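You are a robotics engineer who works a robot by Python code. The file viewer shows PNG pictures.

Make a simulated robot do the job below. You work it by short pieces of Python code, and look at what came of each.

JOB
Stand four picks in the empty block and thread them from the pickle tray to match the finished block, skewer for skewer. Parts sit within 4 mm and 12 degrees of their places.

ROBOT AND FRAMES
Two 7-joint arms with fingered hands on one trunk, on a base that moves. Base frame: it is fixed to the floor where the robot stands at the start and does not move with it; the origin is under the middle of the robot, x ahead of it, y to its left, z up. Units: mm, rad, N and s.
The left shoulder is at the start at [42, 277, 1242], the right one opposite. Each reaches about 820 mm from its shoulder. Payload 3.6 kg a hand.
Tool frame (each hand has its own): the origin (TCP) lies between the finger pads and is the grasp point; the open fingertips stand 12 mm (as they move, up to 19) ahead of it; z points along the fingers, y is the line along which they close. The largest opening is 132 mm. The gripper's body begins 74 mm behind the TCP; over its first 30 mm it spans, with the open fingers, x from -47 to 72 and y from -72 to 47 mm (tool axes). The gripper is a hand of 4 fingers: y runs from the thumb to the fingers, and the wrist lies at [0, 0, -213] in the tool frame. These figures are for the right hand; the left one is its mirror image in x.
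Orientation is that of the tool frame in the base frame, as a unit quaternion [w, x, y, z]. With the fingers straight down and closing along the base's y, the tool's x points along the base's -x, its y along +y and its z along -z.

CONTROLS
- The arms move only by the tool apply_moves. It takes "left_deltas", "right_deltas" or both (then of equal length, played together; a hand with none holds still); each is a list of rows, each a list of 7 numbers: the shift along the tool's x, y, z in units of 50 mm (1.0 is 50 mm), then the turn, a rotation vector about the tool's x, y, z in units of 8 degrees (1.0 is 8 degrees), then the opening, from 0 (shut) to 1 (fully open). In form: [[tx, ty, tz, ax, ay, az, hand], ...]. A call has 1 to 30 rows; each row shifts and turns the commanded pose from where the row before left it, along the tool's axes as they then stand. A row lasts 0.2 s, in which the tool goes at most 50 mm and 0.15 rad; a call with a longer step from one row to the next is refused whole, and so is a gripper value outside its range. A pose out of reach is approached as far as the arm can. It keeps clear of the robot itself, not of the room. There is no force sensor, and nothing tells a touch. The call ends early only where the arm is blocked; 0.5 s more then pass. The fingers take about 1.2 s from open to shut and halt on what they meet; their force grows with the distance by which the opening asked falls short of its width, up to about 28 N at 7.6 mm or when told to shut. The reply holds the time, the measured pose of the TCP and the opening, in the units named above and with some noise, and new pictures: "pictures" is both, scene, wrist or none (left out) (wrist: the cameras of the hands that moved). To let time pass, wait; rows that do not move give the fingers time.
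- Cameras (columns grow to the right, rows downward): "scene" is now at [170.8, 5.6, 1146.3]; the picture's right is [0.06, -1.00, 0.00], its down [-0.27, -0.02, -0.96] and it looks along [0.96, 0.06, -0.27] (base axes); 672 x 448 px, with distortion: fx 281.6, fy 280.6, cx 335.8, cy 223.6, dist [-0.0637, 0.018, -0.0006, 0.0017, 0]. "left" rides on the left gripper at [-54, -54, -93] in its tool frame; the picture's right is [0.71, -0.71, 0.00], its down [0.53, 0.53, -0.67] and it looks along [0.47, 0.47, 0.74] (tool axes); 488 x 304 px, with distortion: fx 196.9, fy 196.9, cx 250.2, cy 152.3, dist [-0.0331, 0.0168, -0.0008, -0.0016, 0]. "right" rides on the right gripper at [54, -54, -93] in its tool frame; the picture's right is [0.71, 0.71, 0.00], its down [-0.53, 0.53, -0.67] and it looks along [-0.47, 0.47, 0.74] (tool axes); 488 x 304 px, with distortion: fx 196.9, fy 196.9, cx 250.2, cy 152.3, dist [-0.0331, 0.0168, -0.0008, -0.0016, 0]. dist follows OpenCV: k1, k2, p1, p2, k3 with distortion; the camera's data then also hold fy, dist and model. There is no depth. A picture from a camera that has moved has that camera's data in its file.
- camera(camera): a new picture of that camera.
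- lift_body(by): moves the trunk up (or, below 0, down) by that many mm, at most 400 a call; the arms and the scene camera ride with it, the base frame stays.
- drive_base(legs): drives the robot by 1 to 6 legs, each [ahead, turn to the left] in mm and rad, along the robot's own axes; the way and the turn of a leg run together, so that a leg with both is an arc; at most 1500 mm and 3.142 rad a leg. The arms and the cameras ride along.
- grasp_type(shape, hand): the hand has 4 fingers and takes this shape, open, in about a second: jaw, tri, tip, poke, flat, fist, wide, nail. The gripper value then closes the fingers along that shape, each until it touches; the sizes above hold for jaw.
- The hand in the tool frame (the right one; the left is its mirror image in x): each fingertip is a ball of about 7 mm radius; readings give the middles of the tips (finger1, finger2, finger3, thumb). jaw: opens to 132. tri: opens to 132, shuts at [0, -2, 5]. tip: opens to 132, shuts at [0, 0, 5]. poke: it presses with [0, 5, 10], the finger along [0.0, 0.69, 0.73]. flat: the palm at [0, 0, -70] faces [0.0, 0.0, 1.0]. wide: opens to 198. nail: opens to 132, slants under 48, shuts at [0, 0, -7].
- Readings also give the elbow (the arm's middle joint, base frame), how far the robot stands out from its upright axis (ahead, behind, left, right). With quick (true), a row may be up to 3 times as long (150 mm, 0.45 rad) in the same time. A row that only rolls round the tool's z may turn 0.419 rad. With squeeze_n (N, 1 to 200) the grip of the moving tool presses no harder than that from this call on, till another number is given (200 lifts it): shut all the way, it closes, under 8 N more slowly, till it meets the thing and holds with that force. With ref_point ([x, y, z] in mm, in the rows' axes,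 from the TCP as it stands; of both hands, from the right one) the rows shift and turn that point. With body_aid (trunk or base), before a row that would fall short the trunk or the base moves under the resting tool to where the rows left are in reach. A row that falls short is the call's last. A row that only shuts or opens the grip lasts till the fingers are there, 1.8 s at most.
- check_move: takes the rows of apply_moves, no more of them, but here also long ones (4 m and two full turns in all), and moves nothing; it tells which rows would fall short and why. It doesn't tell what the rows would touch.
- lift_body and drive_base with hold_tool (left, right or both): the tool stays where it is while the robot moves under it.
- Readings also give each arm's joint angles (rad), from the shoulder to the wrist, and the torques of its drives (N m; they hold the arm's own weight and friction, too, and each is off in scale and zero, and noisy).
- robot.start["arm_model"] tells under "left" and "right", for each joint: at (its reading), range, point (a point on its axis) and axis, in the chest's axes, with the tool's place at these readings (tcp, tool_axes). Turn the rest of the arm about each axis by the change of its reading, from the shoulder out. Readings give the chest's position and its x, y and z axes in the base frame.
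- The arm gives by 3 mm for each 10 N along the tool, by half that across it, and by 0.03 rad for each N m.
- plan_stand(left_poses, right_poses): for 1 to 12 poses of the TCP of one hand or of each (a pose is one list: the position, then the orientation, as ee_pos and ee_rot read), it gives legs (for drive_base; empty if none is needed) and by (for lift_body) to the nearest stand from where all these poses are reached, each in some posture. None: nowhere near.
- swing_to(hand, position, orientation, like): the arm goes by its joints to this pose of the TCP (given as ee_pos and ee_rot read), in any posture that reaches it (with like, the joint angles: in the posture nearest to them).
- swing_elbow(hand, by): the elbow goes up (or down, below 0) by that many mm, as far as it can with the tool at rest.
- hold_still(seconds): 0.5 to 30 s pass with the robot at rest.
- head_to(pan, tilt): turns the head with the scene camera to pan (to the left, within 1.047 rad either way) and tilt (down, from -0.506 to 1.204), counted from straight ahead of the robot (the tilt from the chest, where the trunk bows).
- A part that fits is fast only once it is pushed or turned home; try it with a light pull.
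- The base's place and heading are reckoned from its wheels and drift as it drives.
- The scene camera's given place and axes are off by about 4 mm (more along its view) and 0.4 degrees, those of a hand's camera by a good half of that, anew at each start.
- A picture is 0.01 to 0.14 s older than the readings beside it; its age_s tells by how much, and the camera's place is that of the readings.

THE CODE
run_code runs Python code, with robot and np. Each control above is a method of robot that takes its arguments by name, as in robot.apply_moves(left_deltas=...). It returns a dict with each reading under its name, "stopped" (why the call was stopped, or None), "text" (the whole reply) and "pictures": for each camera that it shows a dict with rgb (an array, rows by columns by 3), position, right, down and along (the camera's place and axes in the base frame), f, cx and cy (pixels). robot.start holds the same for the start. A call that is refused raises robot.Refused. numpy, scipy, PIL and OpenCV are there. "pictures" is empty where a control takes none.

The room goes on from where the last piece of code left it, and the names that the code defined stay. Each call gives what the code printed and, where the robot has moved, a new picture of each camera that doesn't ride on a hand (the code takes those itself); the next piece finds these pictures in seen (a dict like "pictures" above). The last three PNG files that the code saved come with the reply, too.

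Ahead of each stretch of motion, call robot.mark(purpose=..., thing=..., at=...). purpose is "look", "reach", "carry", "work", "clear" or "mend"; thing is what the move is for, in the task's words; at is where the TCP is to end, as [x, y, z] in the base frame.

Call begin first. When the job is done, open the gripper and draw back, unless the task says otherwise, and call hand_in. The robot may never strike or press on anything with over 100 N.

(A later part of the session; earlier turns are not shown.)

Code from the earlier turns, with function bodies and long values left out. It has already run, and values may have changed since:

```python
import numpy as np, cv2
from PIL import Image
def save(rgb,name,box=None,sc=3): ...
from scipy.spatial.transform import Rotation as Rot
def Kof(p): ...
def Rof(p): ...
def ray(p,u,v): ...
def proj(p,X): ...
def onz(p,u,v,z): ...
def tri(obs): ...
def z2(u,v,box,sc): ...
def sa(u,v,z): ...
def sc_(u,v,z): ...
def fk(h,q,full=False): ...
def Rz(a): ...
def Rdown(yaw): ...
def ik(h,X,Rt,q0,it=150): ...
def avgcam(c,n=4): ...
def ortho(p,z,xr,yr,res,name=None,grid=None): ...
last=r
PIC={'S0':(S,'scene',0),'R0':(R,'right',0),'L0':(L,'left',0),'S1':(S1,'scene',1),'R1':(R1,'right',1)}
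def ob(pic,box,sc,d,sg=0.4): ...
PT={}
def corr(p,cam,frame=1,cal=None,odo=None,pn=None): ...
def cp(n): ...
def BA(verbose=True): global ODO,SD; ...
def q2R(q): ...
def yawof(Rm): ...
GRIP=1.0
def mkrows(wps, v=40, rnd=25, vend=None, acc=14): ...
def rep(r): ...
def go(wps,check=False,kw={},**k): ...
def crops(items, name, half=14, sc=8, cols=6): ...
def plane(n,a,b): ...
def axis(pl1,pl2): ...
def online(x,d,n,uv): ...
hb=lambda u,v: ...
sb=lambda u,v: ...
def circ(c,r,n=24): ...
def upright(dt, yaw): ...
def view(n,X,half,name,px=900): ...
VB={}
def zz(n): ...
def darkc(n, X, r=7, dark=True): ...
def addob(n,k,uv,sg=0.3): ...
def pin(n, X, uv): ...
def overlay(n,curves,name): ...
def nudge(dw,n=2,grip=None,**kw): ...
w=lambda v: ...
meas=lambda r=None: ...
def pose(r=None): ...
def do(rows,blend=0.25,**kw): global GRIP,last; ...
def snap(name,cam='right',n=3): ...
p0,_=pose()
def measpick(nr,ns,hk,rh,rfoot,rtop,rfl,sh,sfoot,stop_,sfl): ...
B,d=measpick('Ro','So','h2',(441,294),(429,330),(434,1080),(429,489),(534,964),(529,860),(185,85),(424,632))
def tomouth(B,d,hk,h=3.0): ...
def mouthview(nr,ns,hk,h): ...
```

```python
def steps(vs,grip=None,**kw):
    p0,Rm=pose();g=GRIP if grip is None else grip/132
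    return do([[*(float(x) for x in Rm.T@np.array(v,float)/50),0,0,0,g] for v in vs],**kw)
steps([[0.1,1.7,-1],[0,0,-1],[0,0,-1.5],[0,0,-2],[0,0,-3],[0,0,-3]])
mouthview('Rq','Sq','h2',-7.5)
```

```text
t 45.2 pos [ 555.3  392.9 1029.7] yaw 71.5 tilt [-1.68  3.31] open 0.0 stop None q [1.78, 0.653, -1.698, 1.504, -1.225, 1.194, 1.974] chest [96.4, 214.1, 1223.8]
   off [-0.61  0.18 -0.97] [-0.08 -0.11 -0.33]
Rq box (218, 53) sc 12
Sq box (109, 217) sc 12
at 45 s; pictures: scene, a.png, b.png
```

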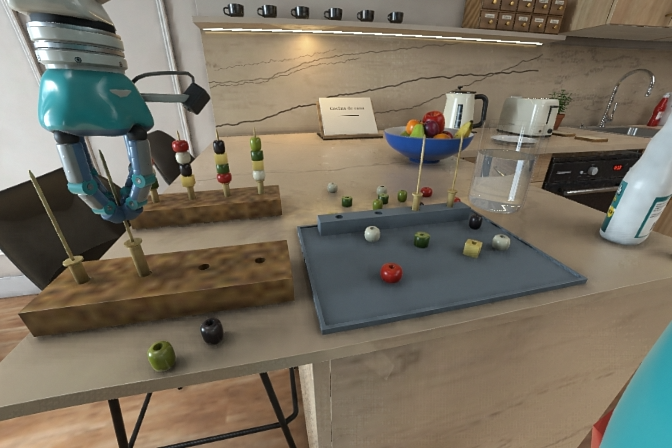

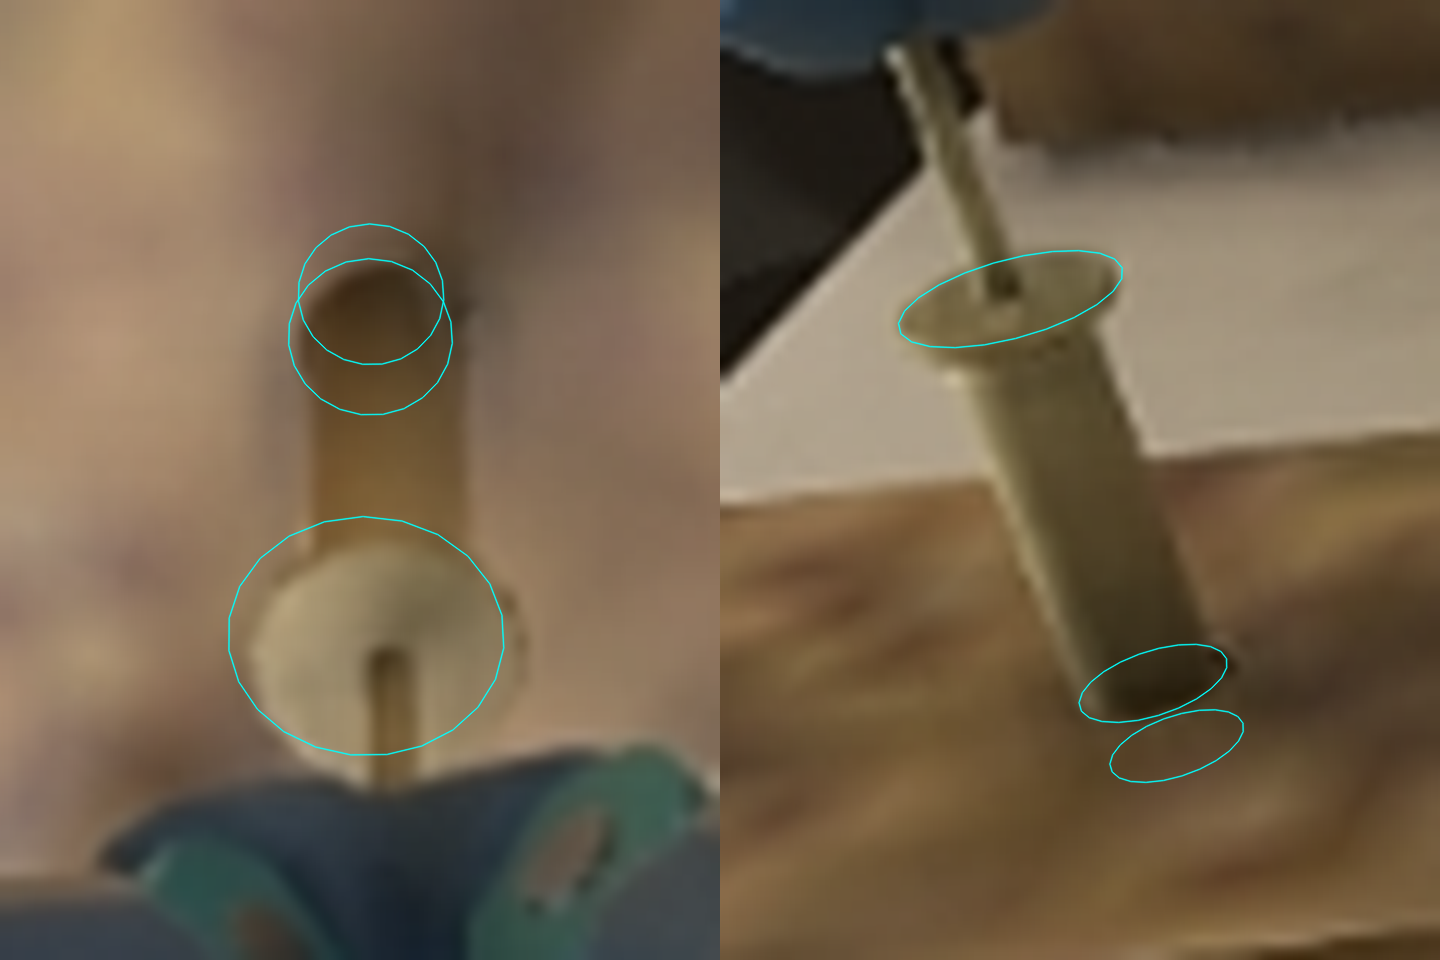

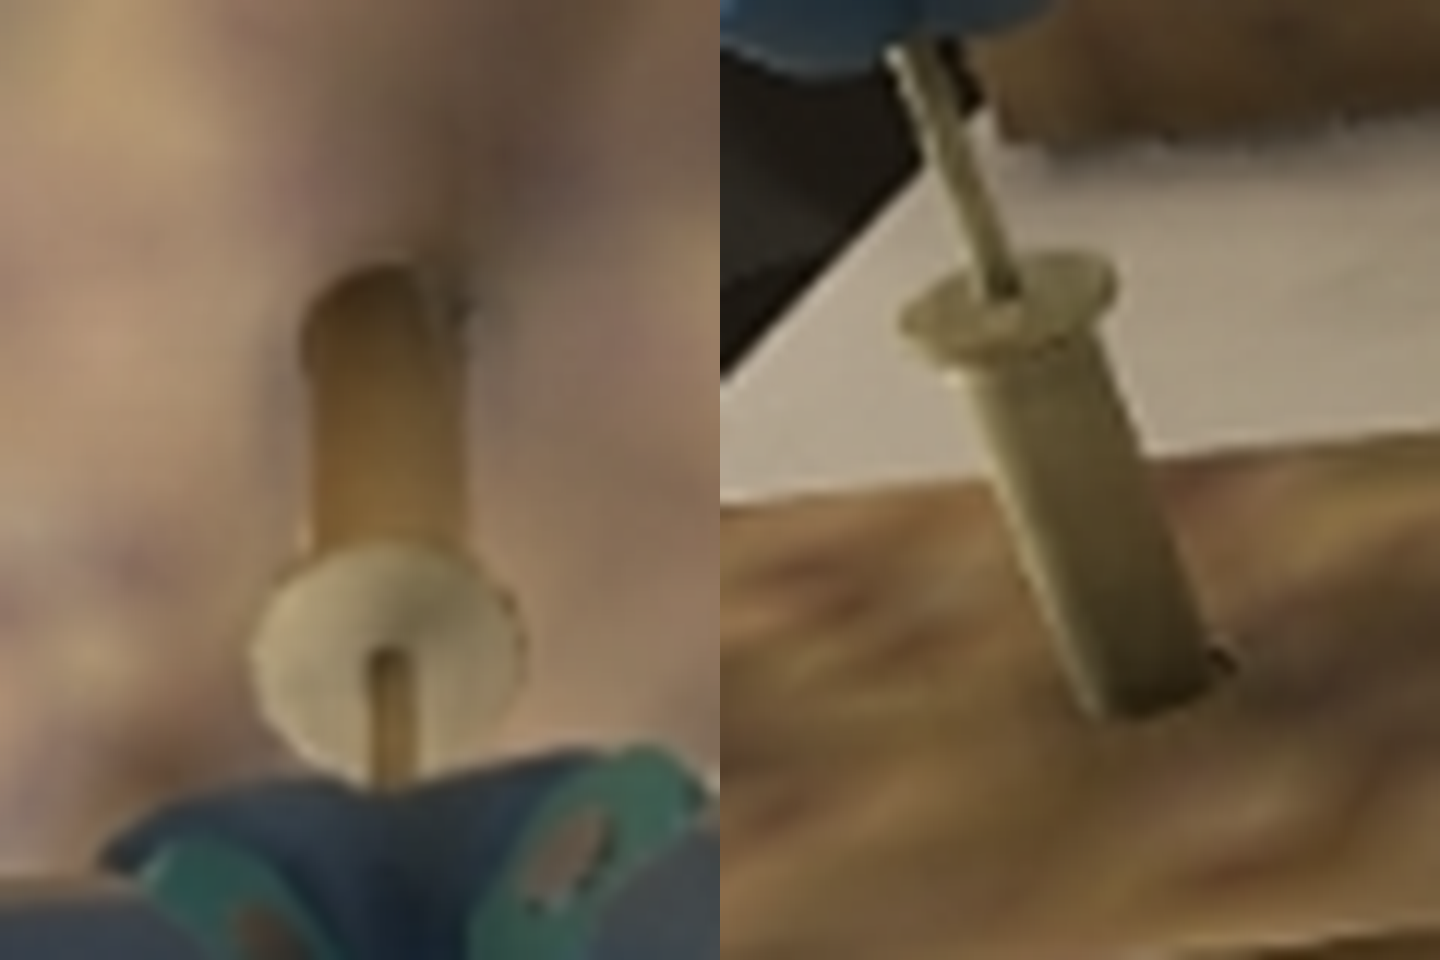

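```python
steps([[0.3,-0.2,-3],[0.2,-0.1,-4],[0,0,-4],[0,0,-4],[0,0,-2.5]])
robot.mark(purpose='clear',thing='second pick',at=[556,393,1100])
do([[0,0,0,0,0,0,26/132]])
snap('Rr');snap('Sr','scene');p0,_=pose()
view('Rr',p0+[0,0,-20],(70,100),'a.png',1200);view('Sr',p0+[0,0,-20],(70,100),'b.png',1200)
```

```text
t 46.7 pos [ 555.8  392.9 1014.1] yaw 71.5 tilt [-1.56  3.54] open 0.0 stop None q [1.756, 0.639, -1.712, 1.497, -1.246, 1.168, 1.976] chest [96.8, 214.0, 1223.7]
   off [-0.46  0.43  1.17] [ 0.16 -0.2  -0.26]
t 47.9 pos [ 556.1  392.5 1011.8] yaw 71.6 tilt [-1.68  3.31] open 27.1 stop None q [1.752, 0.637, -1.714, 1.499, -1.248, 1.166, 1.977] chest [96.9, 213.8, 1222.7]
   off [-0.04 -0.08 -1.42] [-0.1  -0.04 -0.02]
Rr box (180, 23) sc 6
Sr box (65, 134) sc 6
at 48 s; pictures: scene, a.png, b.png
```

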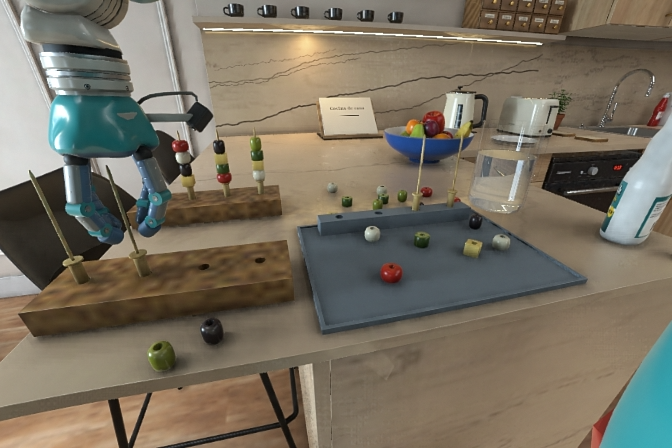

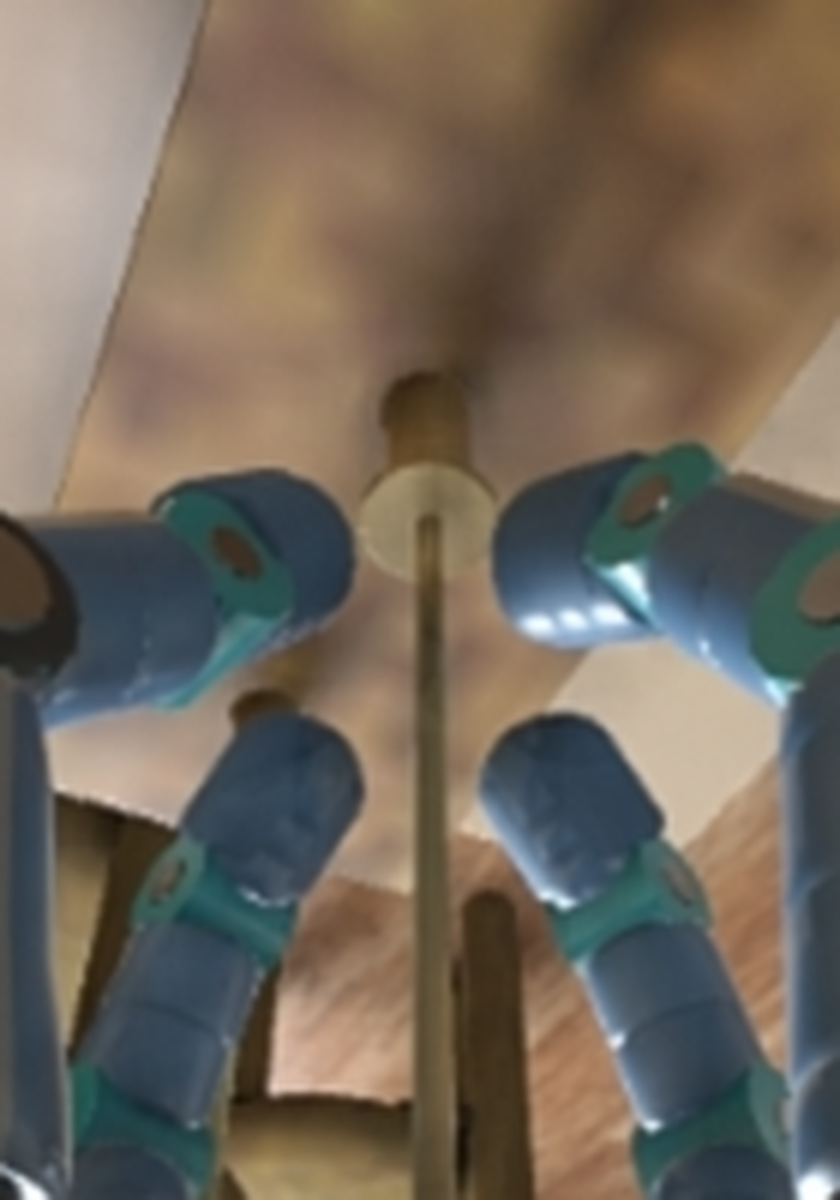

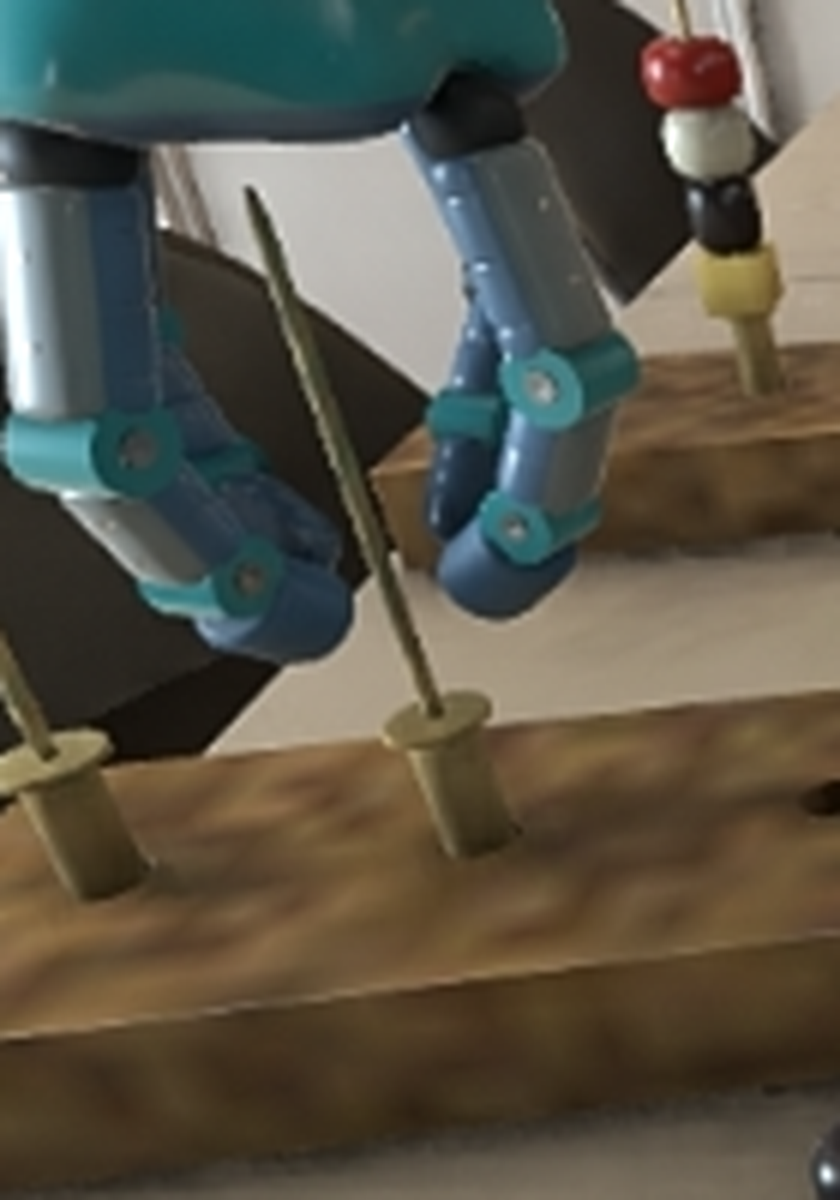

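```python
ob('Rr',*VB['Rr'],dict(k2f=(428,521)));ob('Sr',*VB['Sr'],dict(k2f=(437,715),k2t=(249,186),k1f=(51,757)))
p0,_=pose()
robot.mark(purpose='reach',thing='third pick',at=[678,-1,1012])
go([((p0[0]-0.7,p0[1]+1.5,1110),72,30,25),((677.8,-1.2,1110),45,30,40),((677.8,-1.2,1012),45,20,22)],rnd=22)
snap('Rs');snap('Ss','scene');p0,_=pose()
save(PIC['Rs'][0]['rgb'],'a.png',None,3);view('Ss',p0+[0,0,-10],(45,60),'b.png',1080)
```

```text
t 52.6 pos [ 679.2   -1.6 1012.8] yaw 45.2 tilt [-0.11 -0.04] open 19.9 stop None q [1.679, 1.677, -1.941, 1.861, -1.344, 1.176, 1.723] chest [96.0, 214.1, 1222.2]
   off [ 1.4 -0.4  0.8] [-0.04  0.11  0.18]
Ss box (374, 112) sc 9
at 53 s; pictures: scene, a.png, b.png
```

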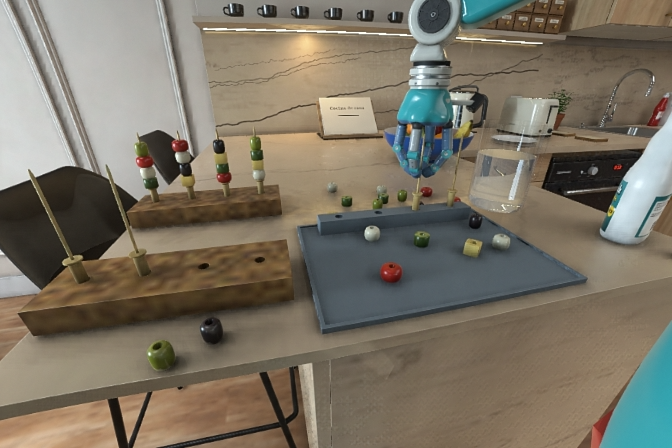

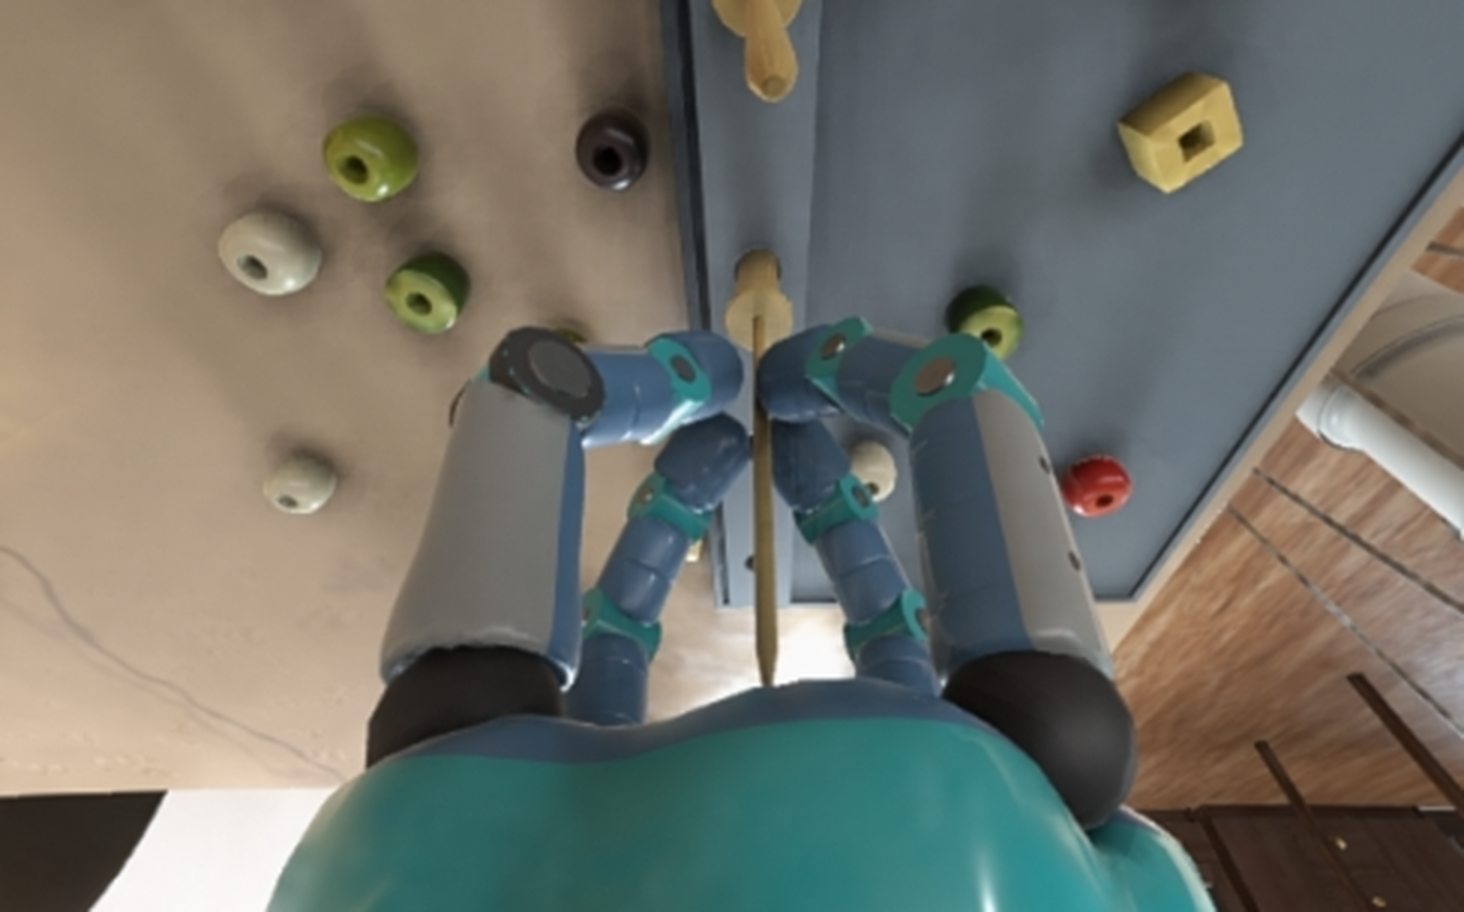

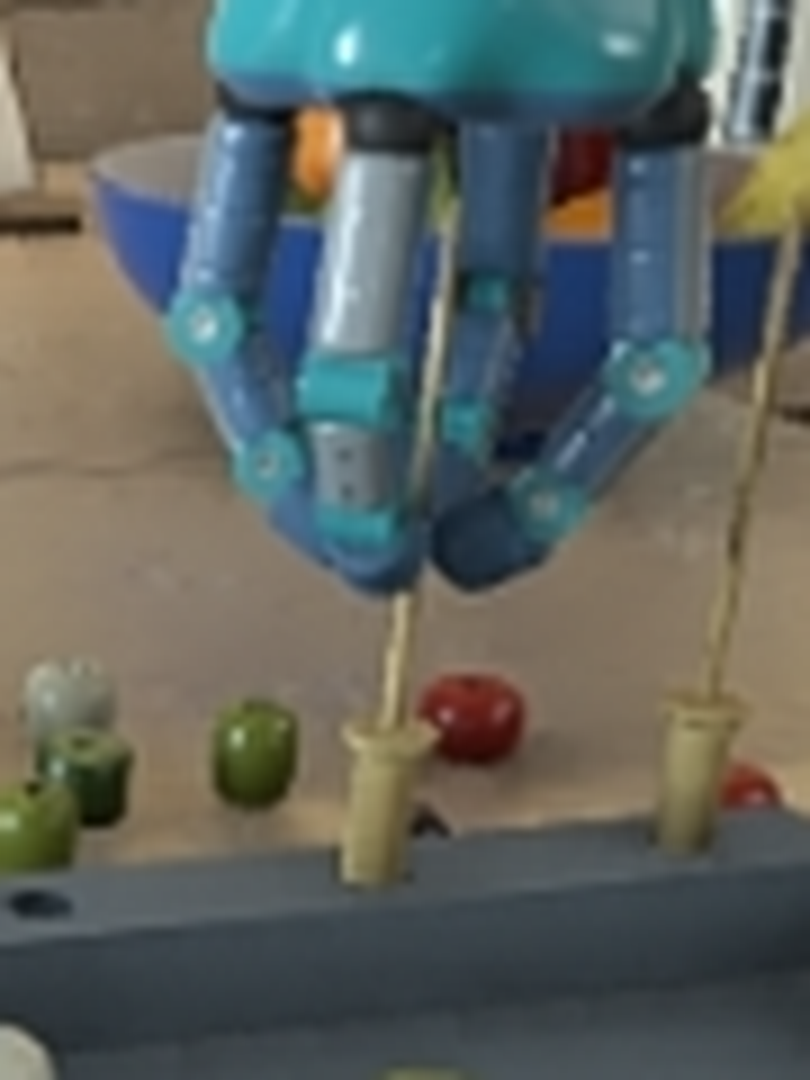

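```python
print(last['right_fingertips'],GRIP*132)
r=robot.camera(camera='right');print(r['text'],r['taken']);save(r['pictures']['right']['rgb'],'a.png',(170,40,330,250),5)
```

```text
[[11.5, 0.2, 2.2], [0.2, 11.5, 2.3], [-10.3, -0.3, 1.6], [-0.8, -11.8, 3.3]] 20.0
taken
at 53 s; pictures: a.png
```

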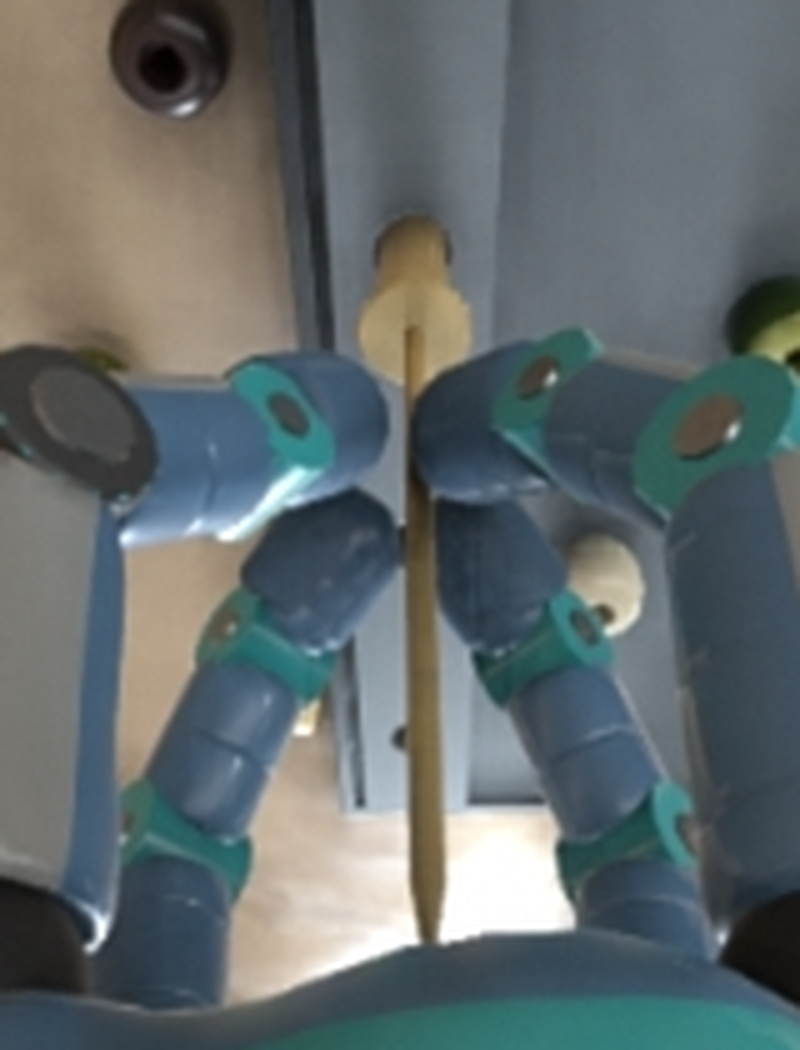

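```python
ob('Rs',(0,0),3,dict(gh3=(418,303),go3=(354,168),on4=(252,266),bo3=(607,161),ch1=(1196,141),tom1=(1105,497),on3=(286,501),pf3=(759,316),tFL=(1136,601)))
rows=mkrows([(p0+[-2.2,0.8,0],None,None)])+[[0,0,0,0,0,0,0.0]]
do(rows,squeeze_n=15);print(last['right_fingertips'])
snap('Rt');snap('St','scene');p0,_=pose()
view('Rt',p0+[0,0,-20],(70,100),'a.png',1200);view('St',p0+[0,0,-10],(45,60),'b.png',1080)
```

```text
t 54.3 pos [ 676.    -1.1 1012.3] yaw 45.2 tilt [-0.11 -0.04] open 0.0 stop None q [1.681, 1.679, -1.939, 1.871, -1.347, 1.176, 1.733] chest [96.1, 214.1, 1222.2]
   off [ 0.05 -0.6   0.1 ] [-0.03  0.08  0.13]
[[4.6, 0.2, 4.9], [-0.1, 7.4, 5.8], [-6.2, 0.1, 5.0], [0.0, -4.4, 3.9]]
Rt box (182, 26) sc 6
St box (375, 112) sc 9
at 54 s; pictures: scene, a.png, b.png
```

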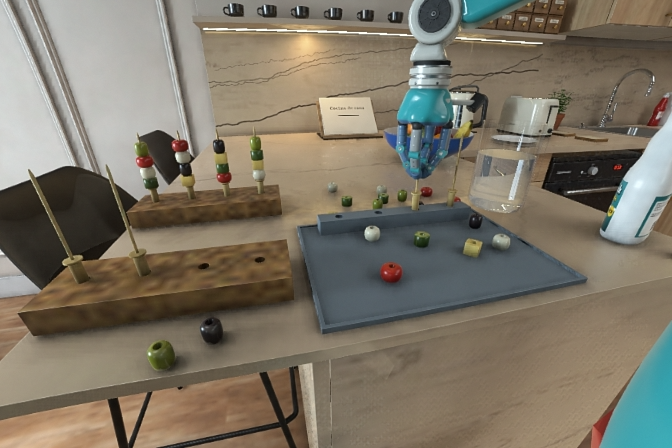

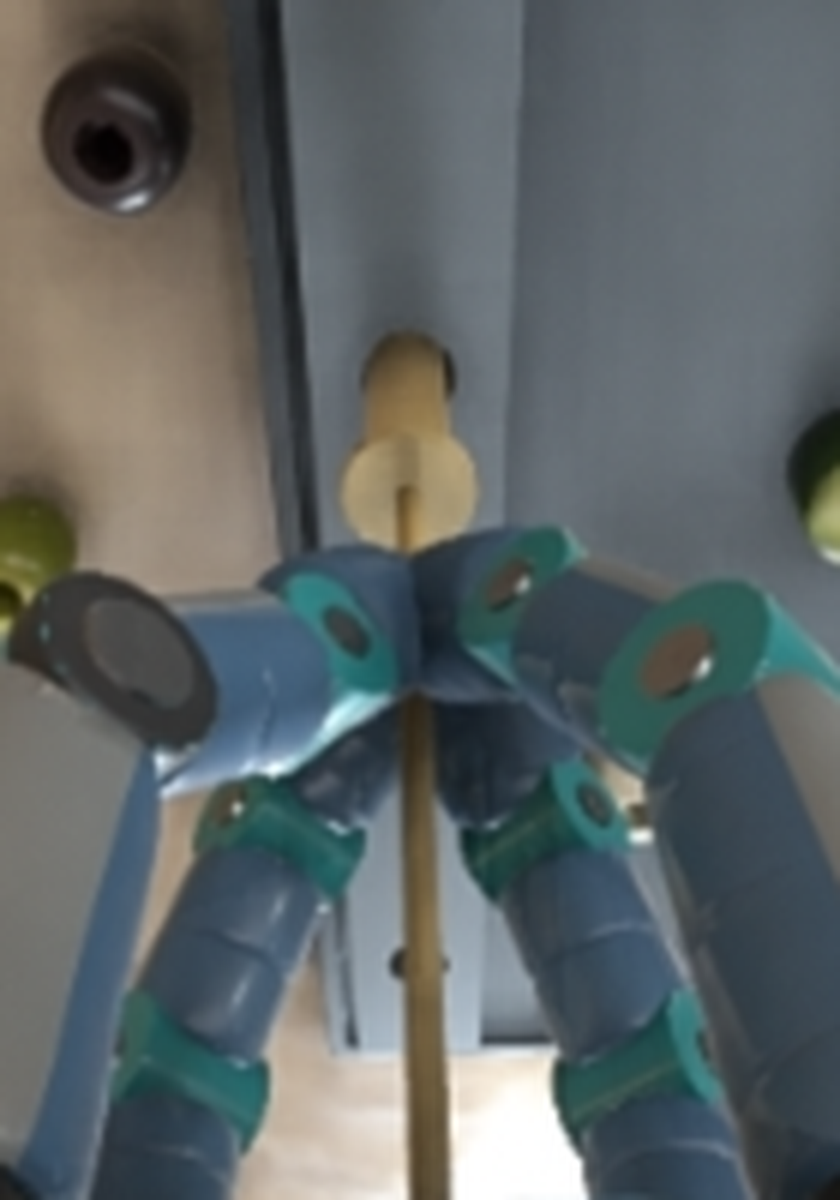

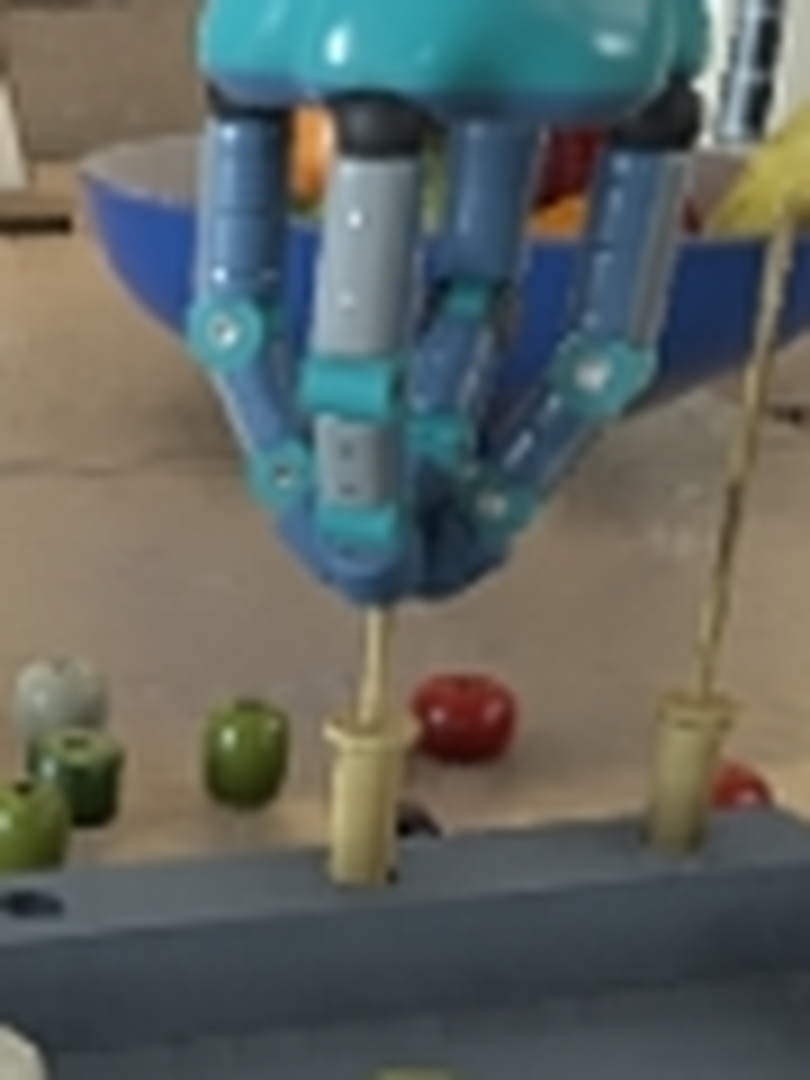

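```python
robot.mark(purpose='carry',thing='third pick',at=[556,327,1013])
def lean(yaw,deg):  # hand leaning so that a pick tilted 'deg' away from the camera is upright
    return upright(np.array([-np.sin(np.radians(deg))*.707,np.sin(np.radians(deg))*.707,-np.cos(np.radians(deg))]),yaw)
p0,_=pose()
go([(p0+[0,0,48],45,0,12),((556.5,326.5,1058),lean(63,2.2),0,28)],rnd=14,acc=8)
snap('Ru');snap('Su','scene');p0,_=pose();print(last['right_fingertips'])
view('Ru',p0+[0,0,-20],(70,100),'a.png',1200);view('Su',p0+[0,0,-40],(70,100),'b.png',1200)
```

```text
t 58.8 pos [ 555.5  325.7 1059.1] yaw 62.9 tilt [-1.    2.07] open 0.3 stop None q [1.854, 0.869, -1.728, 1.751, -1.213, 1.21, 2.154] chest [96.1, 215.1, 1222.5]
   off [-1.  -0.8  1.1] [-0.02  0.32 -0.06]
[[5.1, 0.7, 3.6], [0.1, 6.3, 5.5], [-7.9, 0.1, 5.0], [0.2, -4.5, 4.5]]
Ru box (181, 22) sc 6
Su box (122, 105) sc 6
at 59 s; pictures: scene, a.png, b.png
```

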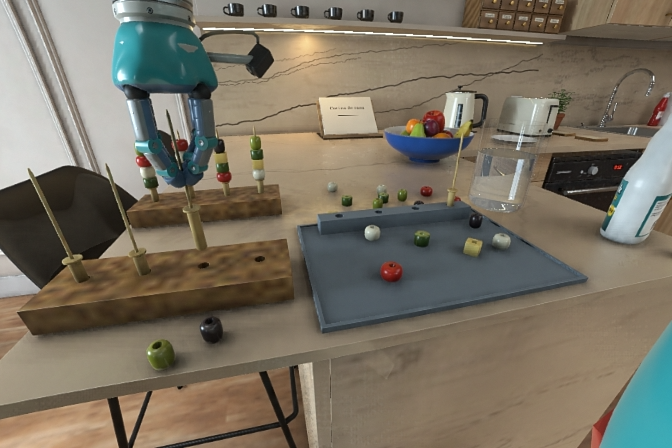

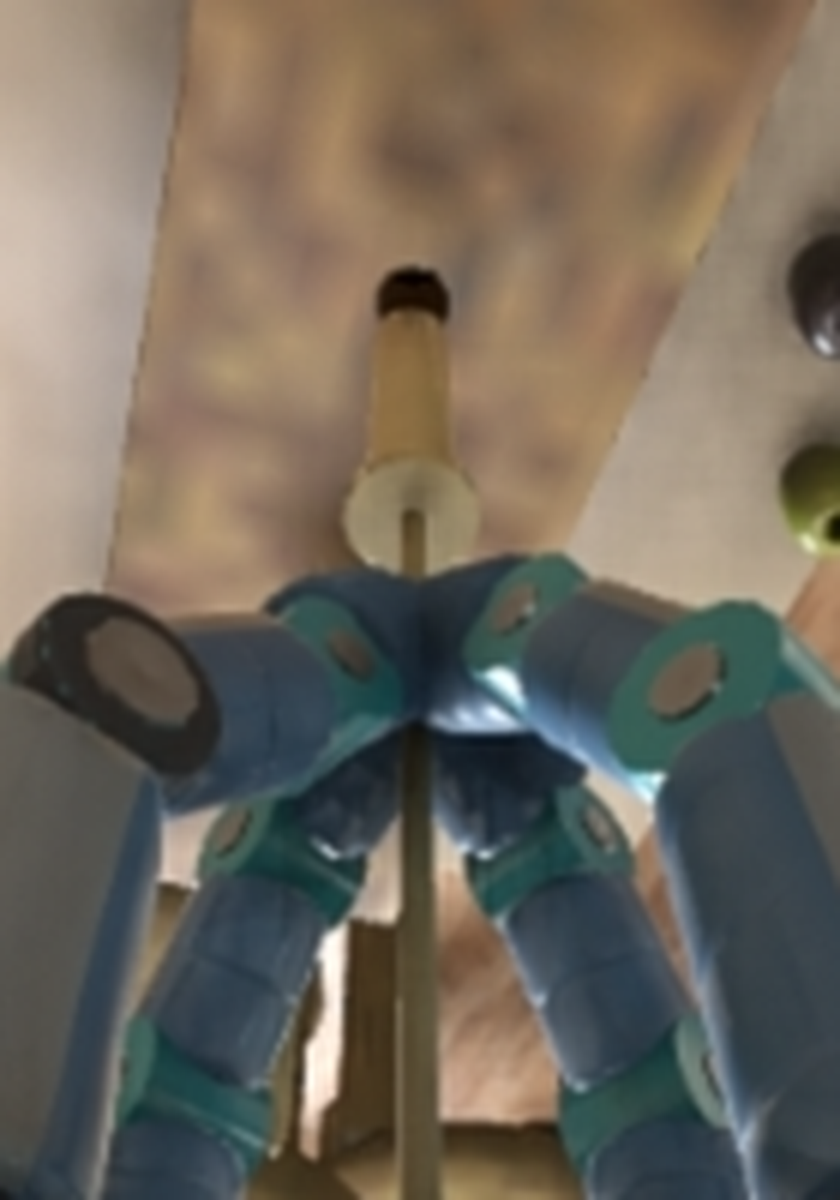

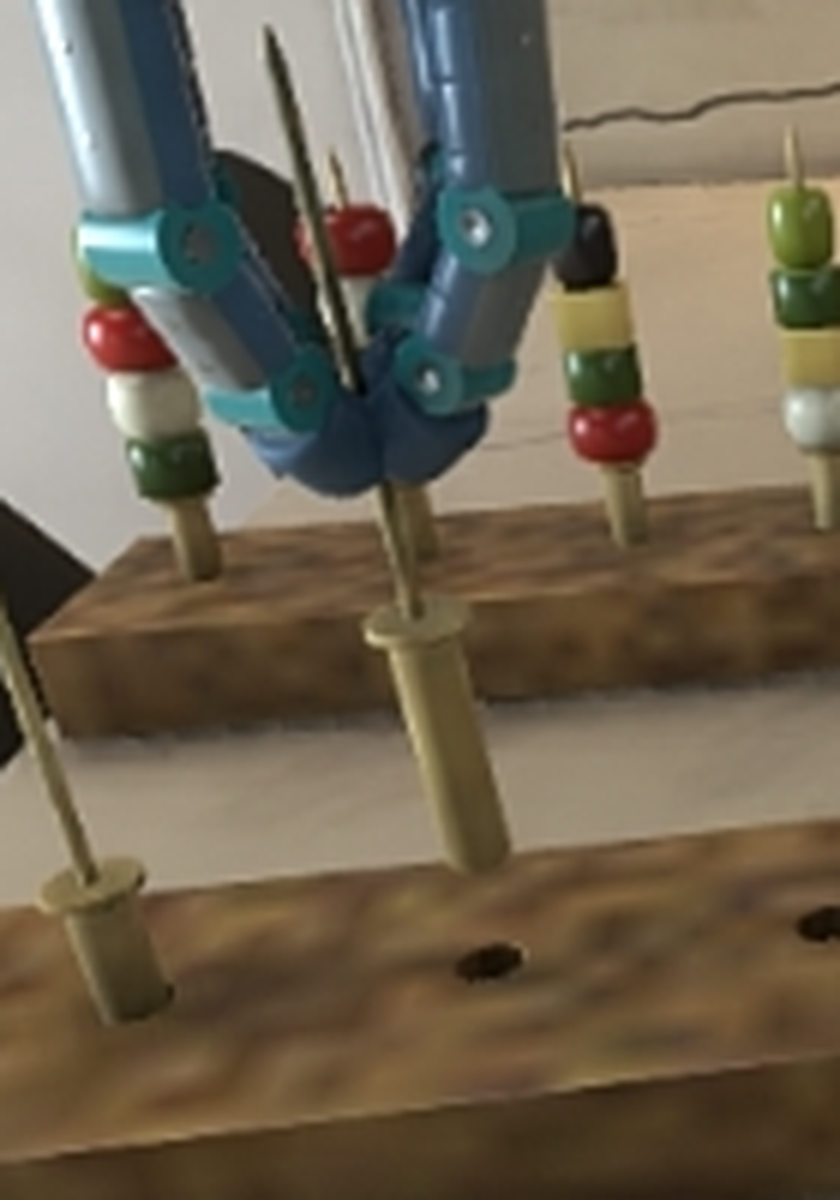

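```python
B,d=measpick('Ru','Su','h3',(412,302),(411,350),(419,1080),(412,517),(489,961),(479,852),(281,80),(415,616))
tomouth(B,d,'h3',3.5)
mouthview('Rv','Sv','h3',3.5)
```

```text
pins [-0.82 -0.62 -0.14] [-0.34  0.17 -0.46]
foot-hole [ 1.09 -2.89 23.42] flange [ 555.82  328.19 1015.51] [ 555.81  328.2  1016.27] tilt [-0.66  0.82]
Ru box (219, 46) sc 12
Su box (169, 196) sc 12
t 60.1 pos [ 556.5  328.  1036.6] yaw 62.8 tilt [-1.36  2.66] open 0.2 stop None q [1.813, 0.853, -1.742, 1.751, -1.244, 1.164, 2.159] chest [96.1, 215.1, 1222.5]
   off [ 0.26  0.16 -1.72] [-0.25 -0.06 -0.14]
Rv box (220, 51) sc 12
Sv box (169, 209) sc 12
at 60 s; pictures: scene, a.png, b.png
```

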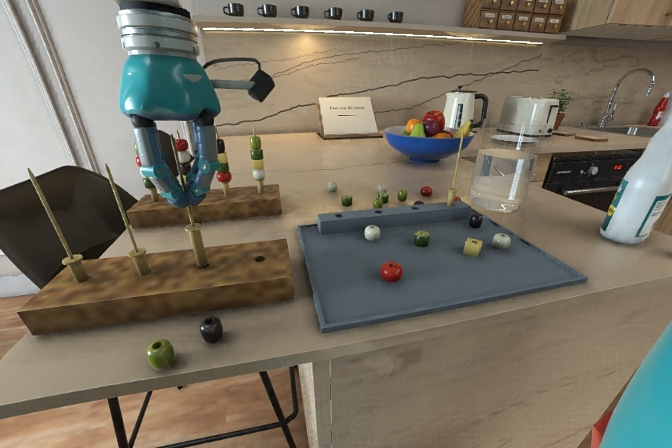

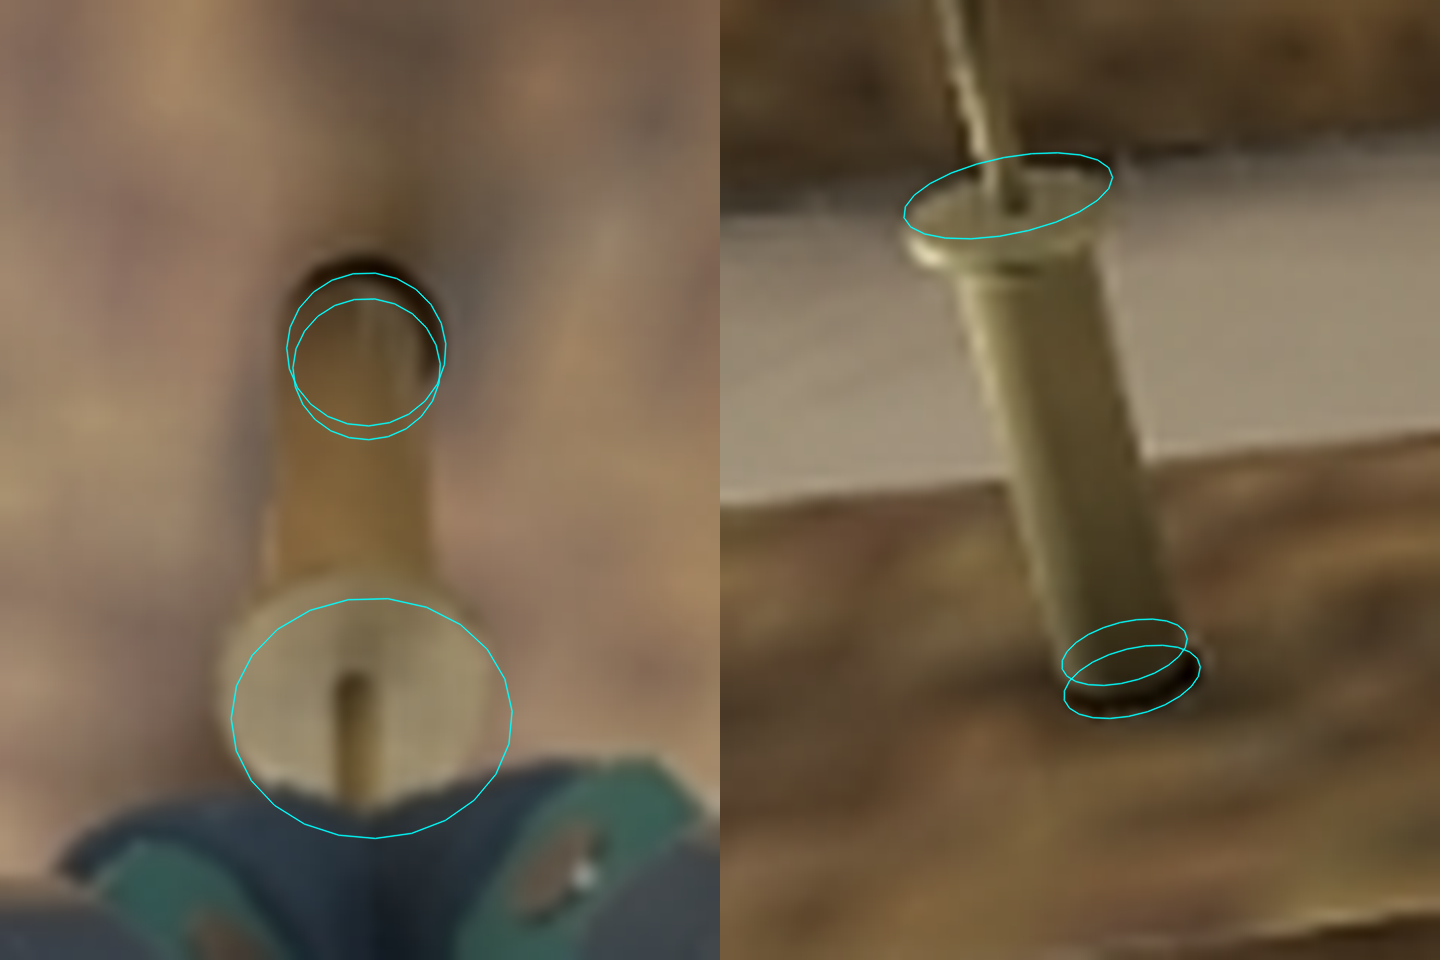

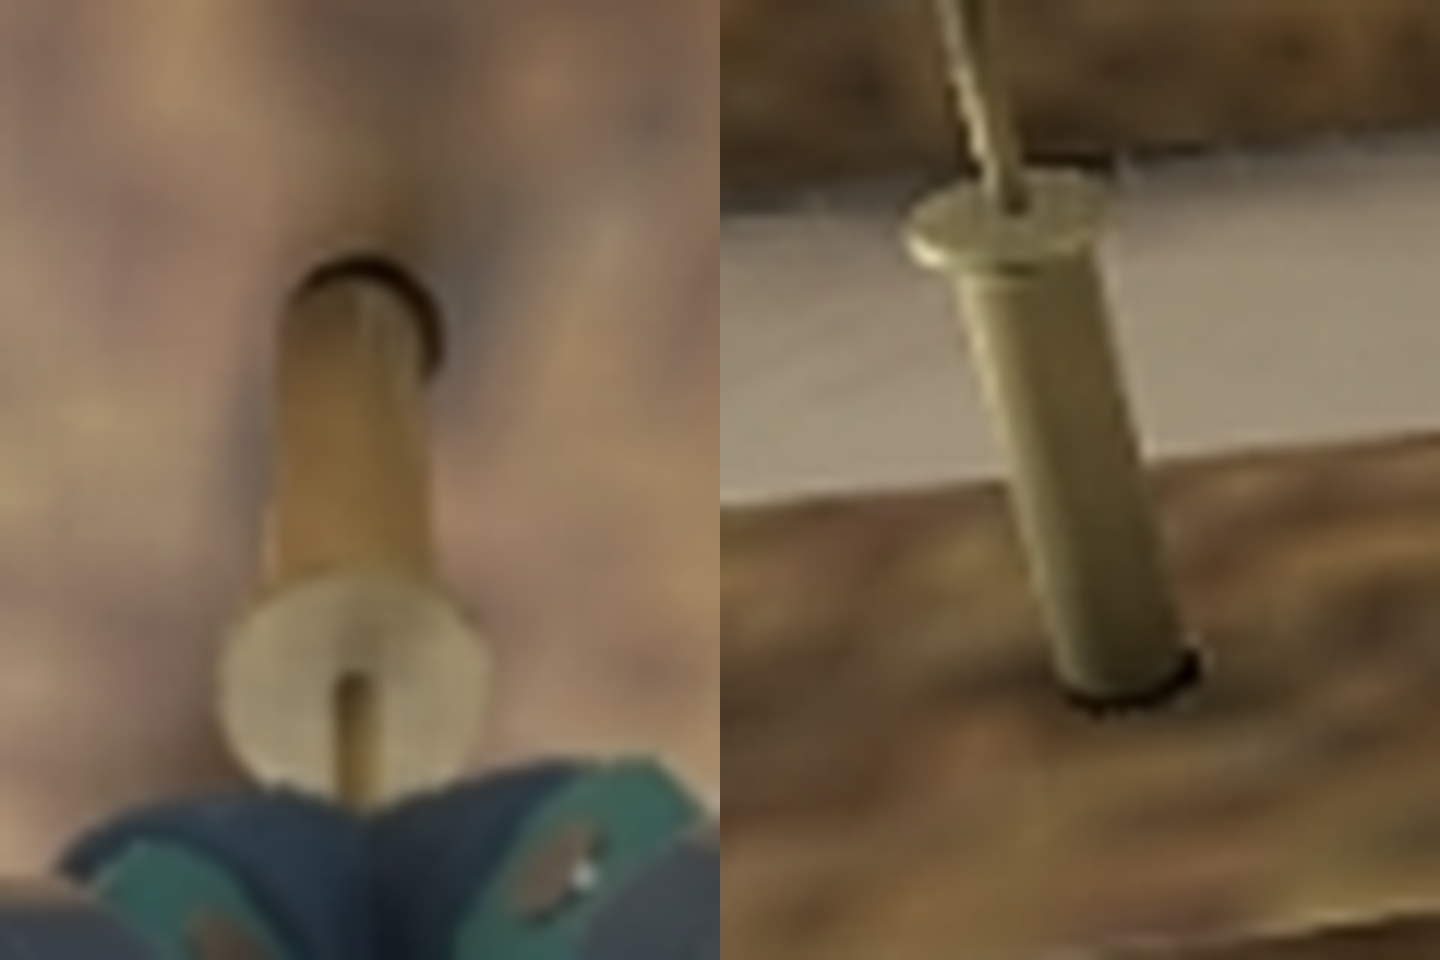

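```python
steps([[-0.8,-0.7,0],[0,0,-1],[0,0,-1.5],[0,0,-2],[0,0,-2.5],[0,0,-3]])
mouthview('Rw','Sw','h3',-8)
```

```text
t 61.8 pos [ 556.2  327.4 1027.4] yaw 63.1 tilt [-1.21  2.62] open 0.1 stop None q [1.798, 0.845, -1.752, 1.754, -1.264, 1.145, 2.171] chest [96.2, 215.2, 1222.4]
   off [ 0.69  0.22 -0.49] [-0.22 -0.21  0.15]
Rw box (218, 56) sc 12
Sw box (169, 209) sc 12
at 62 s; pictures: scene, a.png, b.png
```

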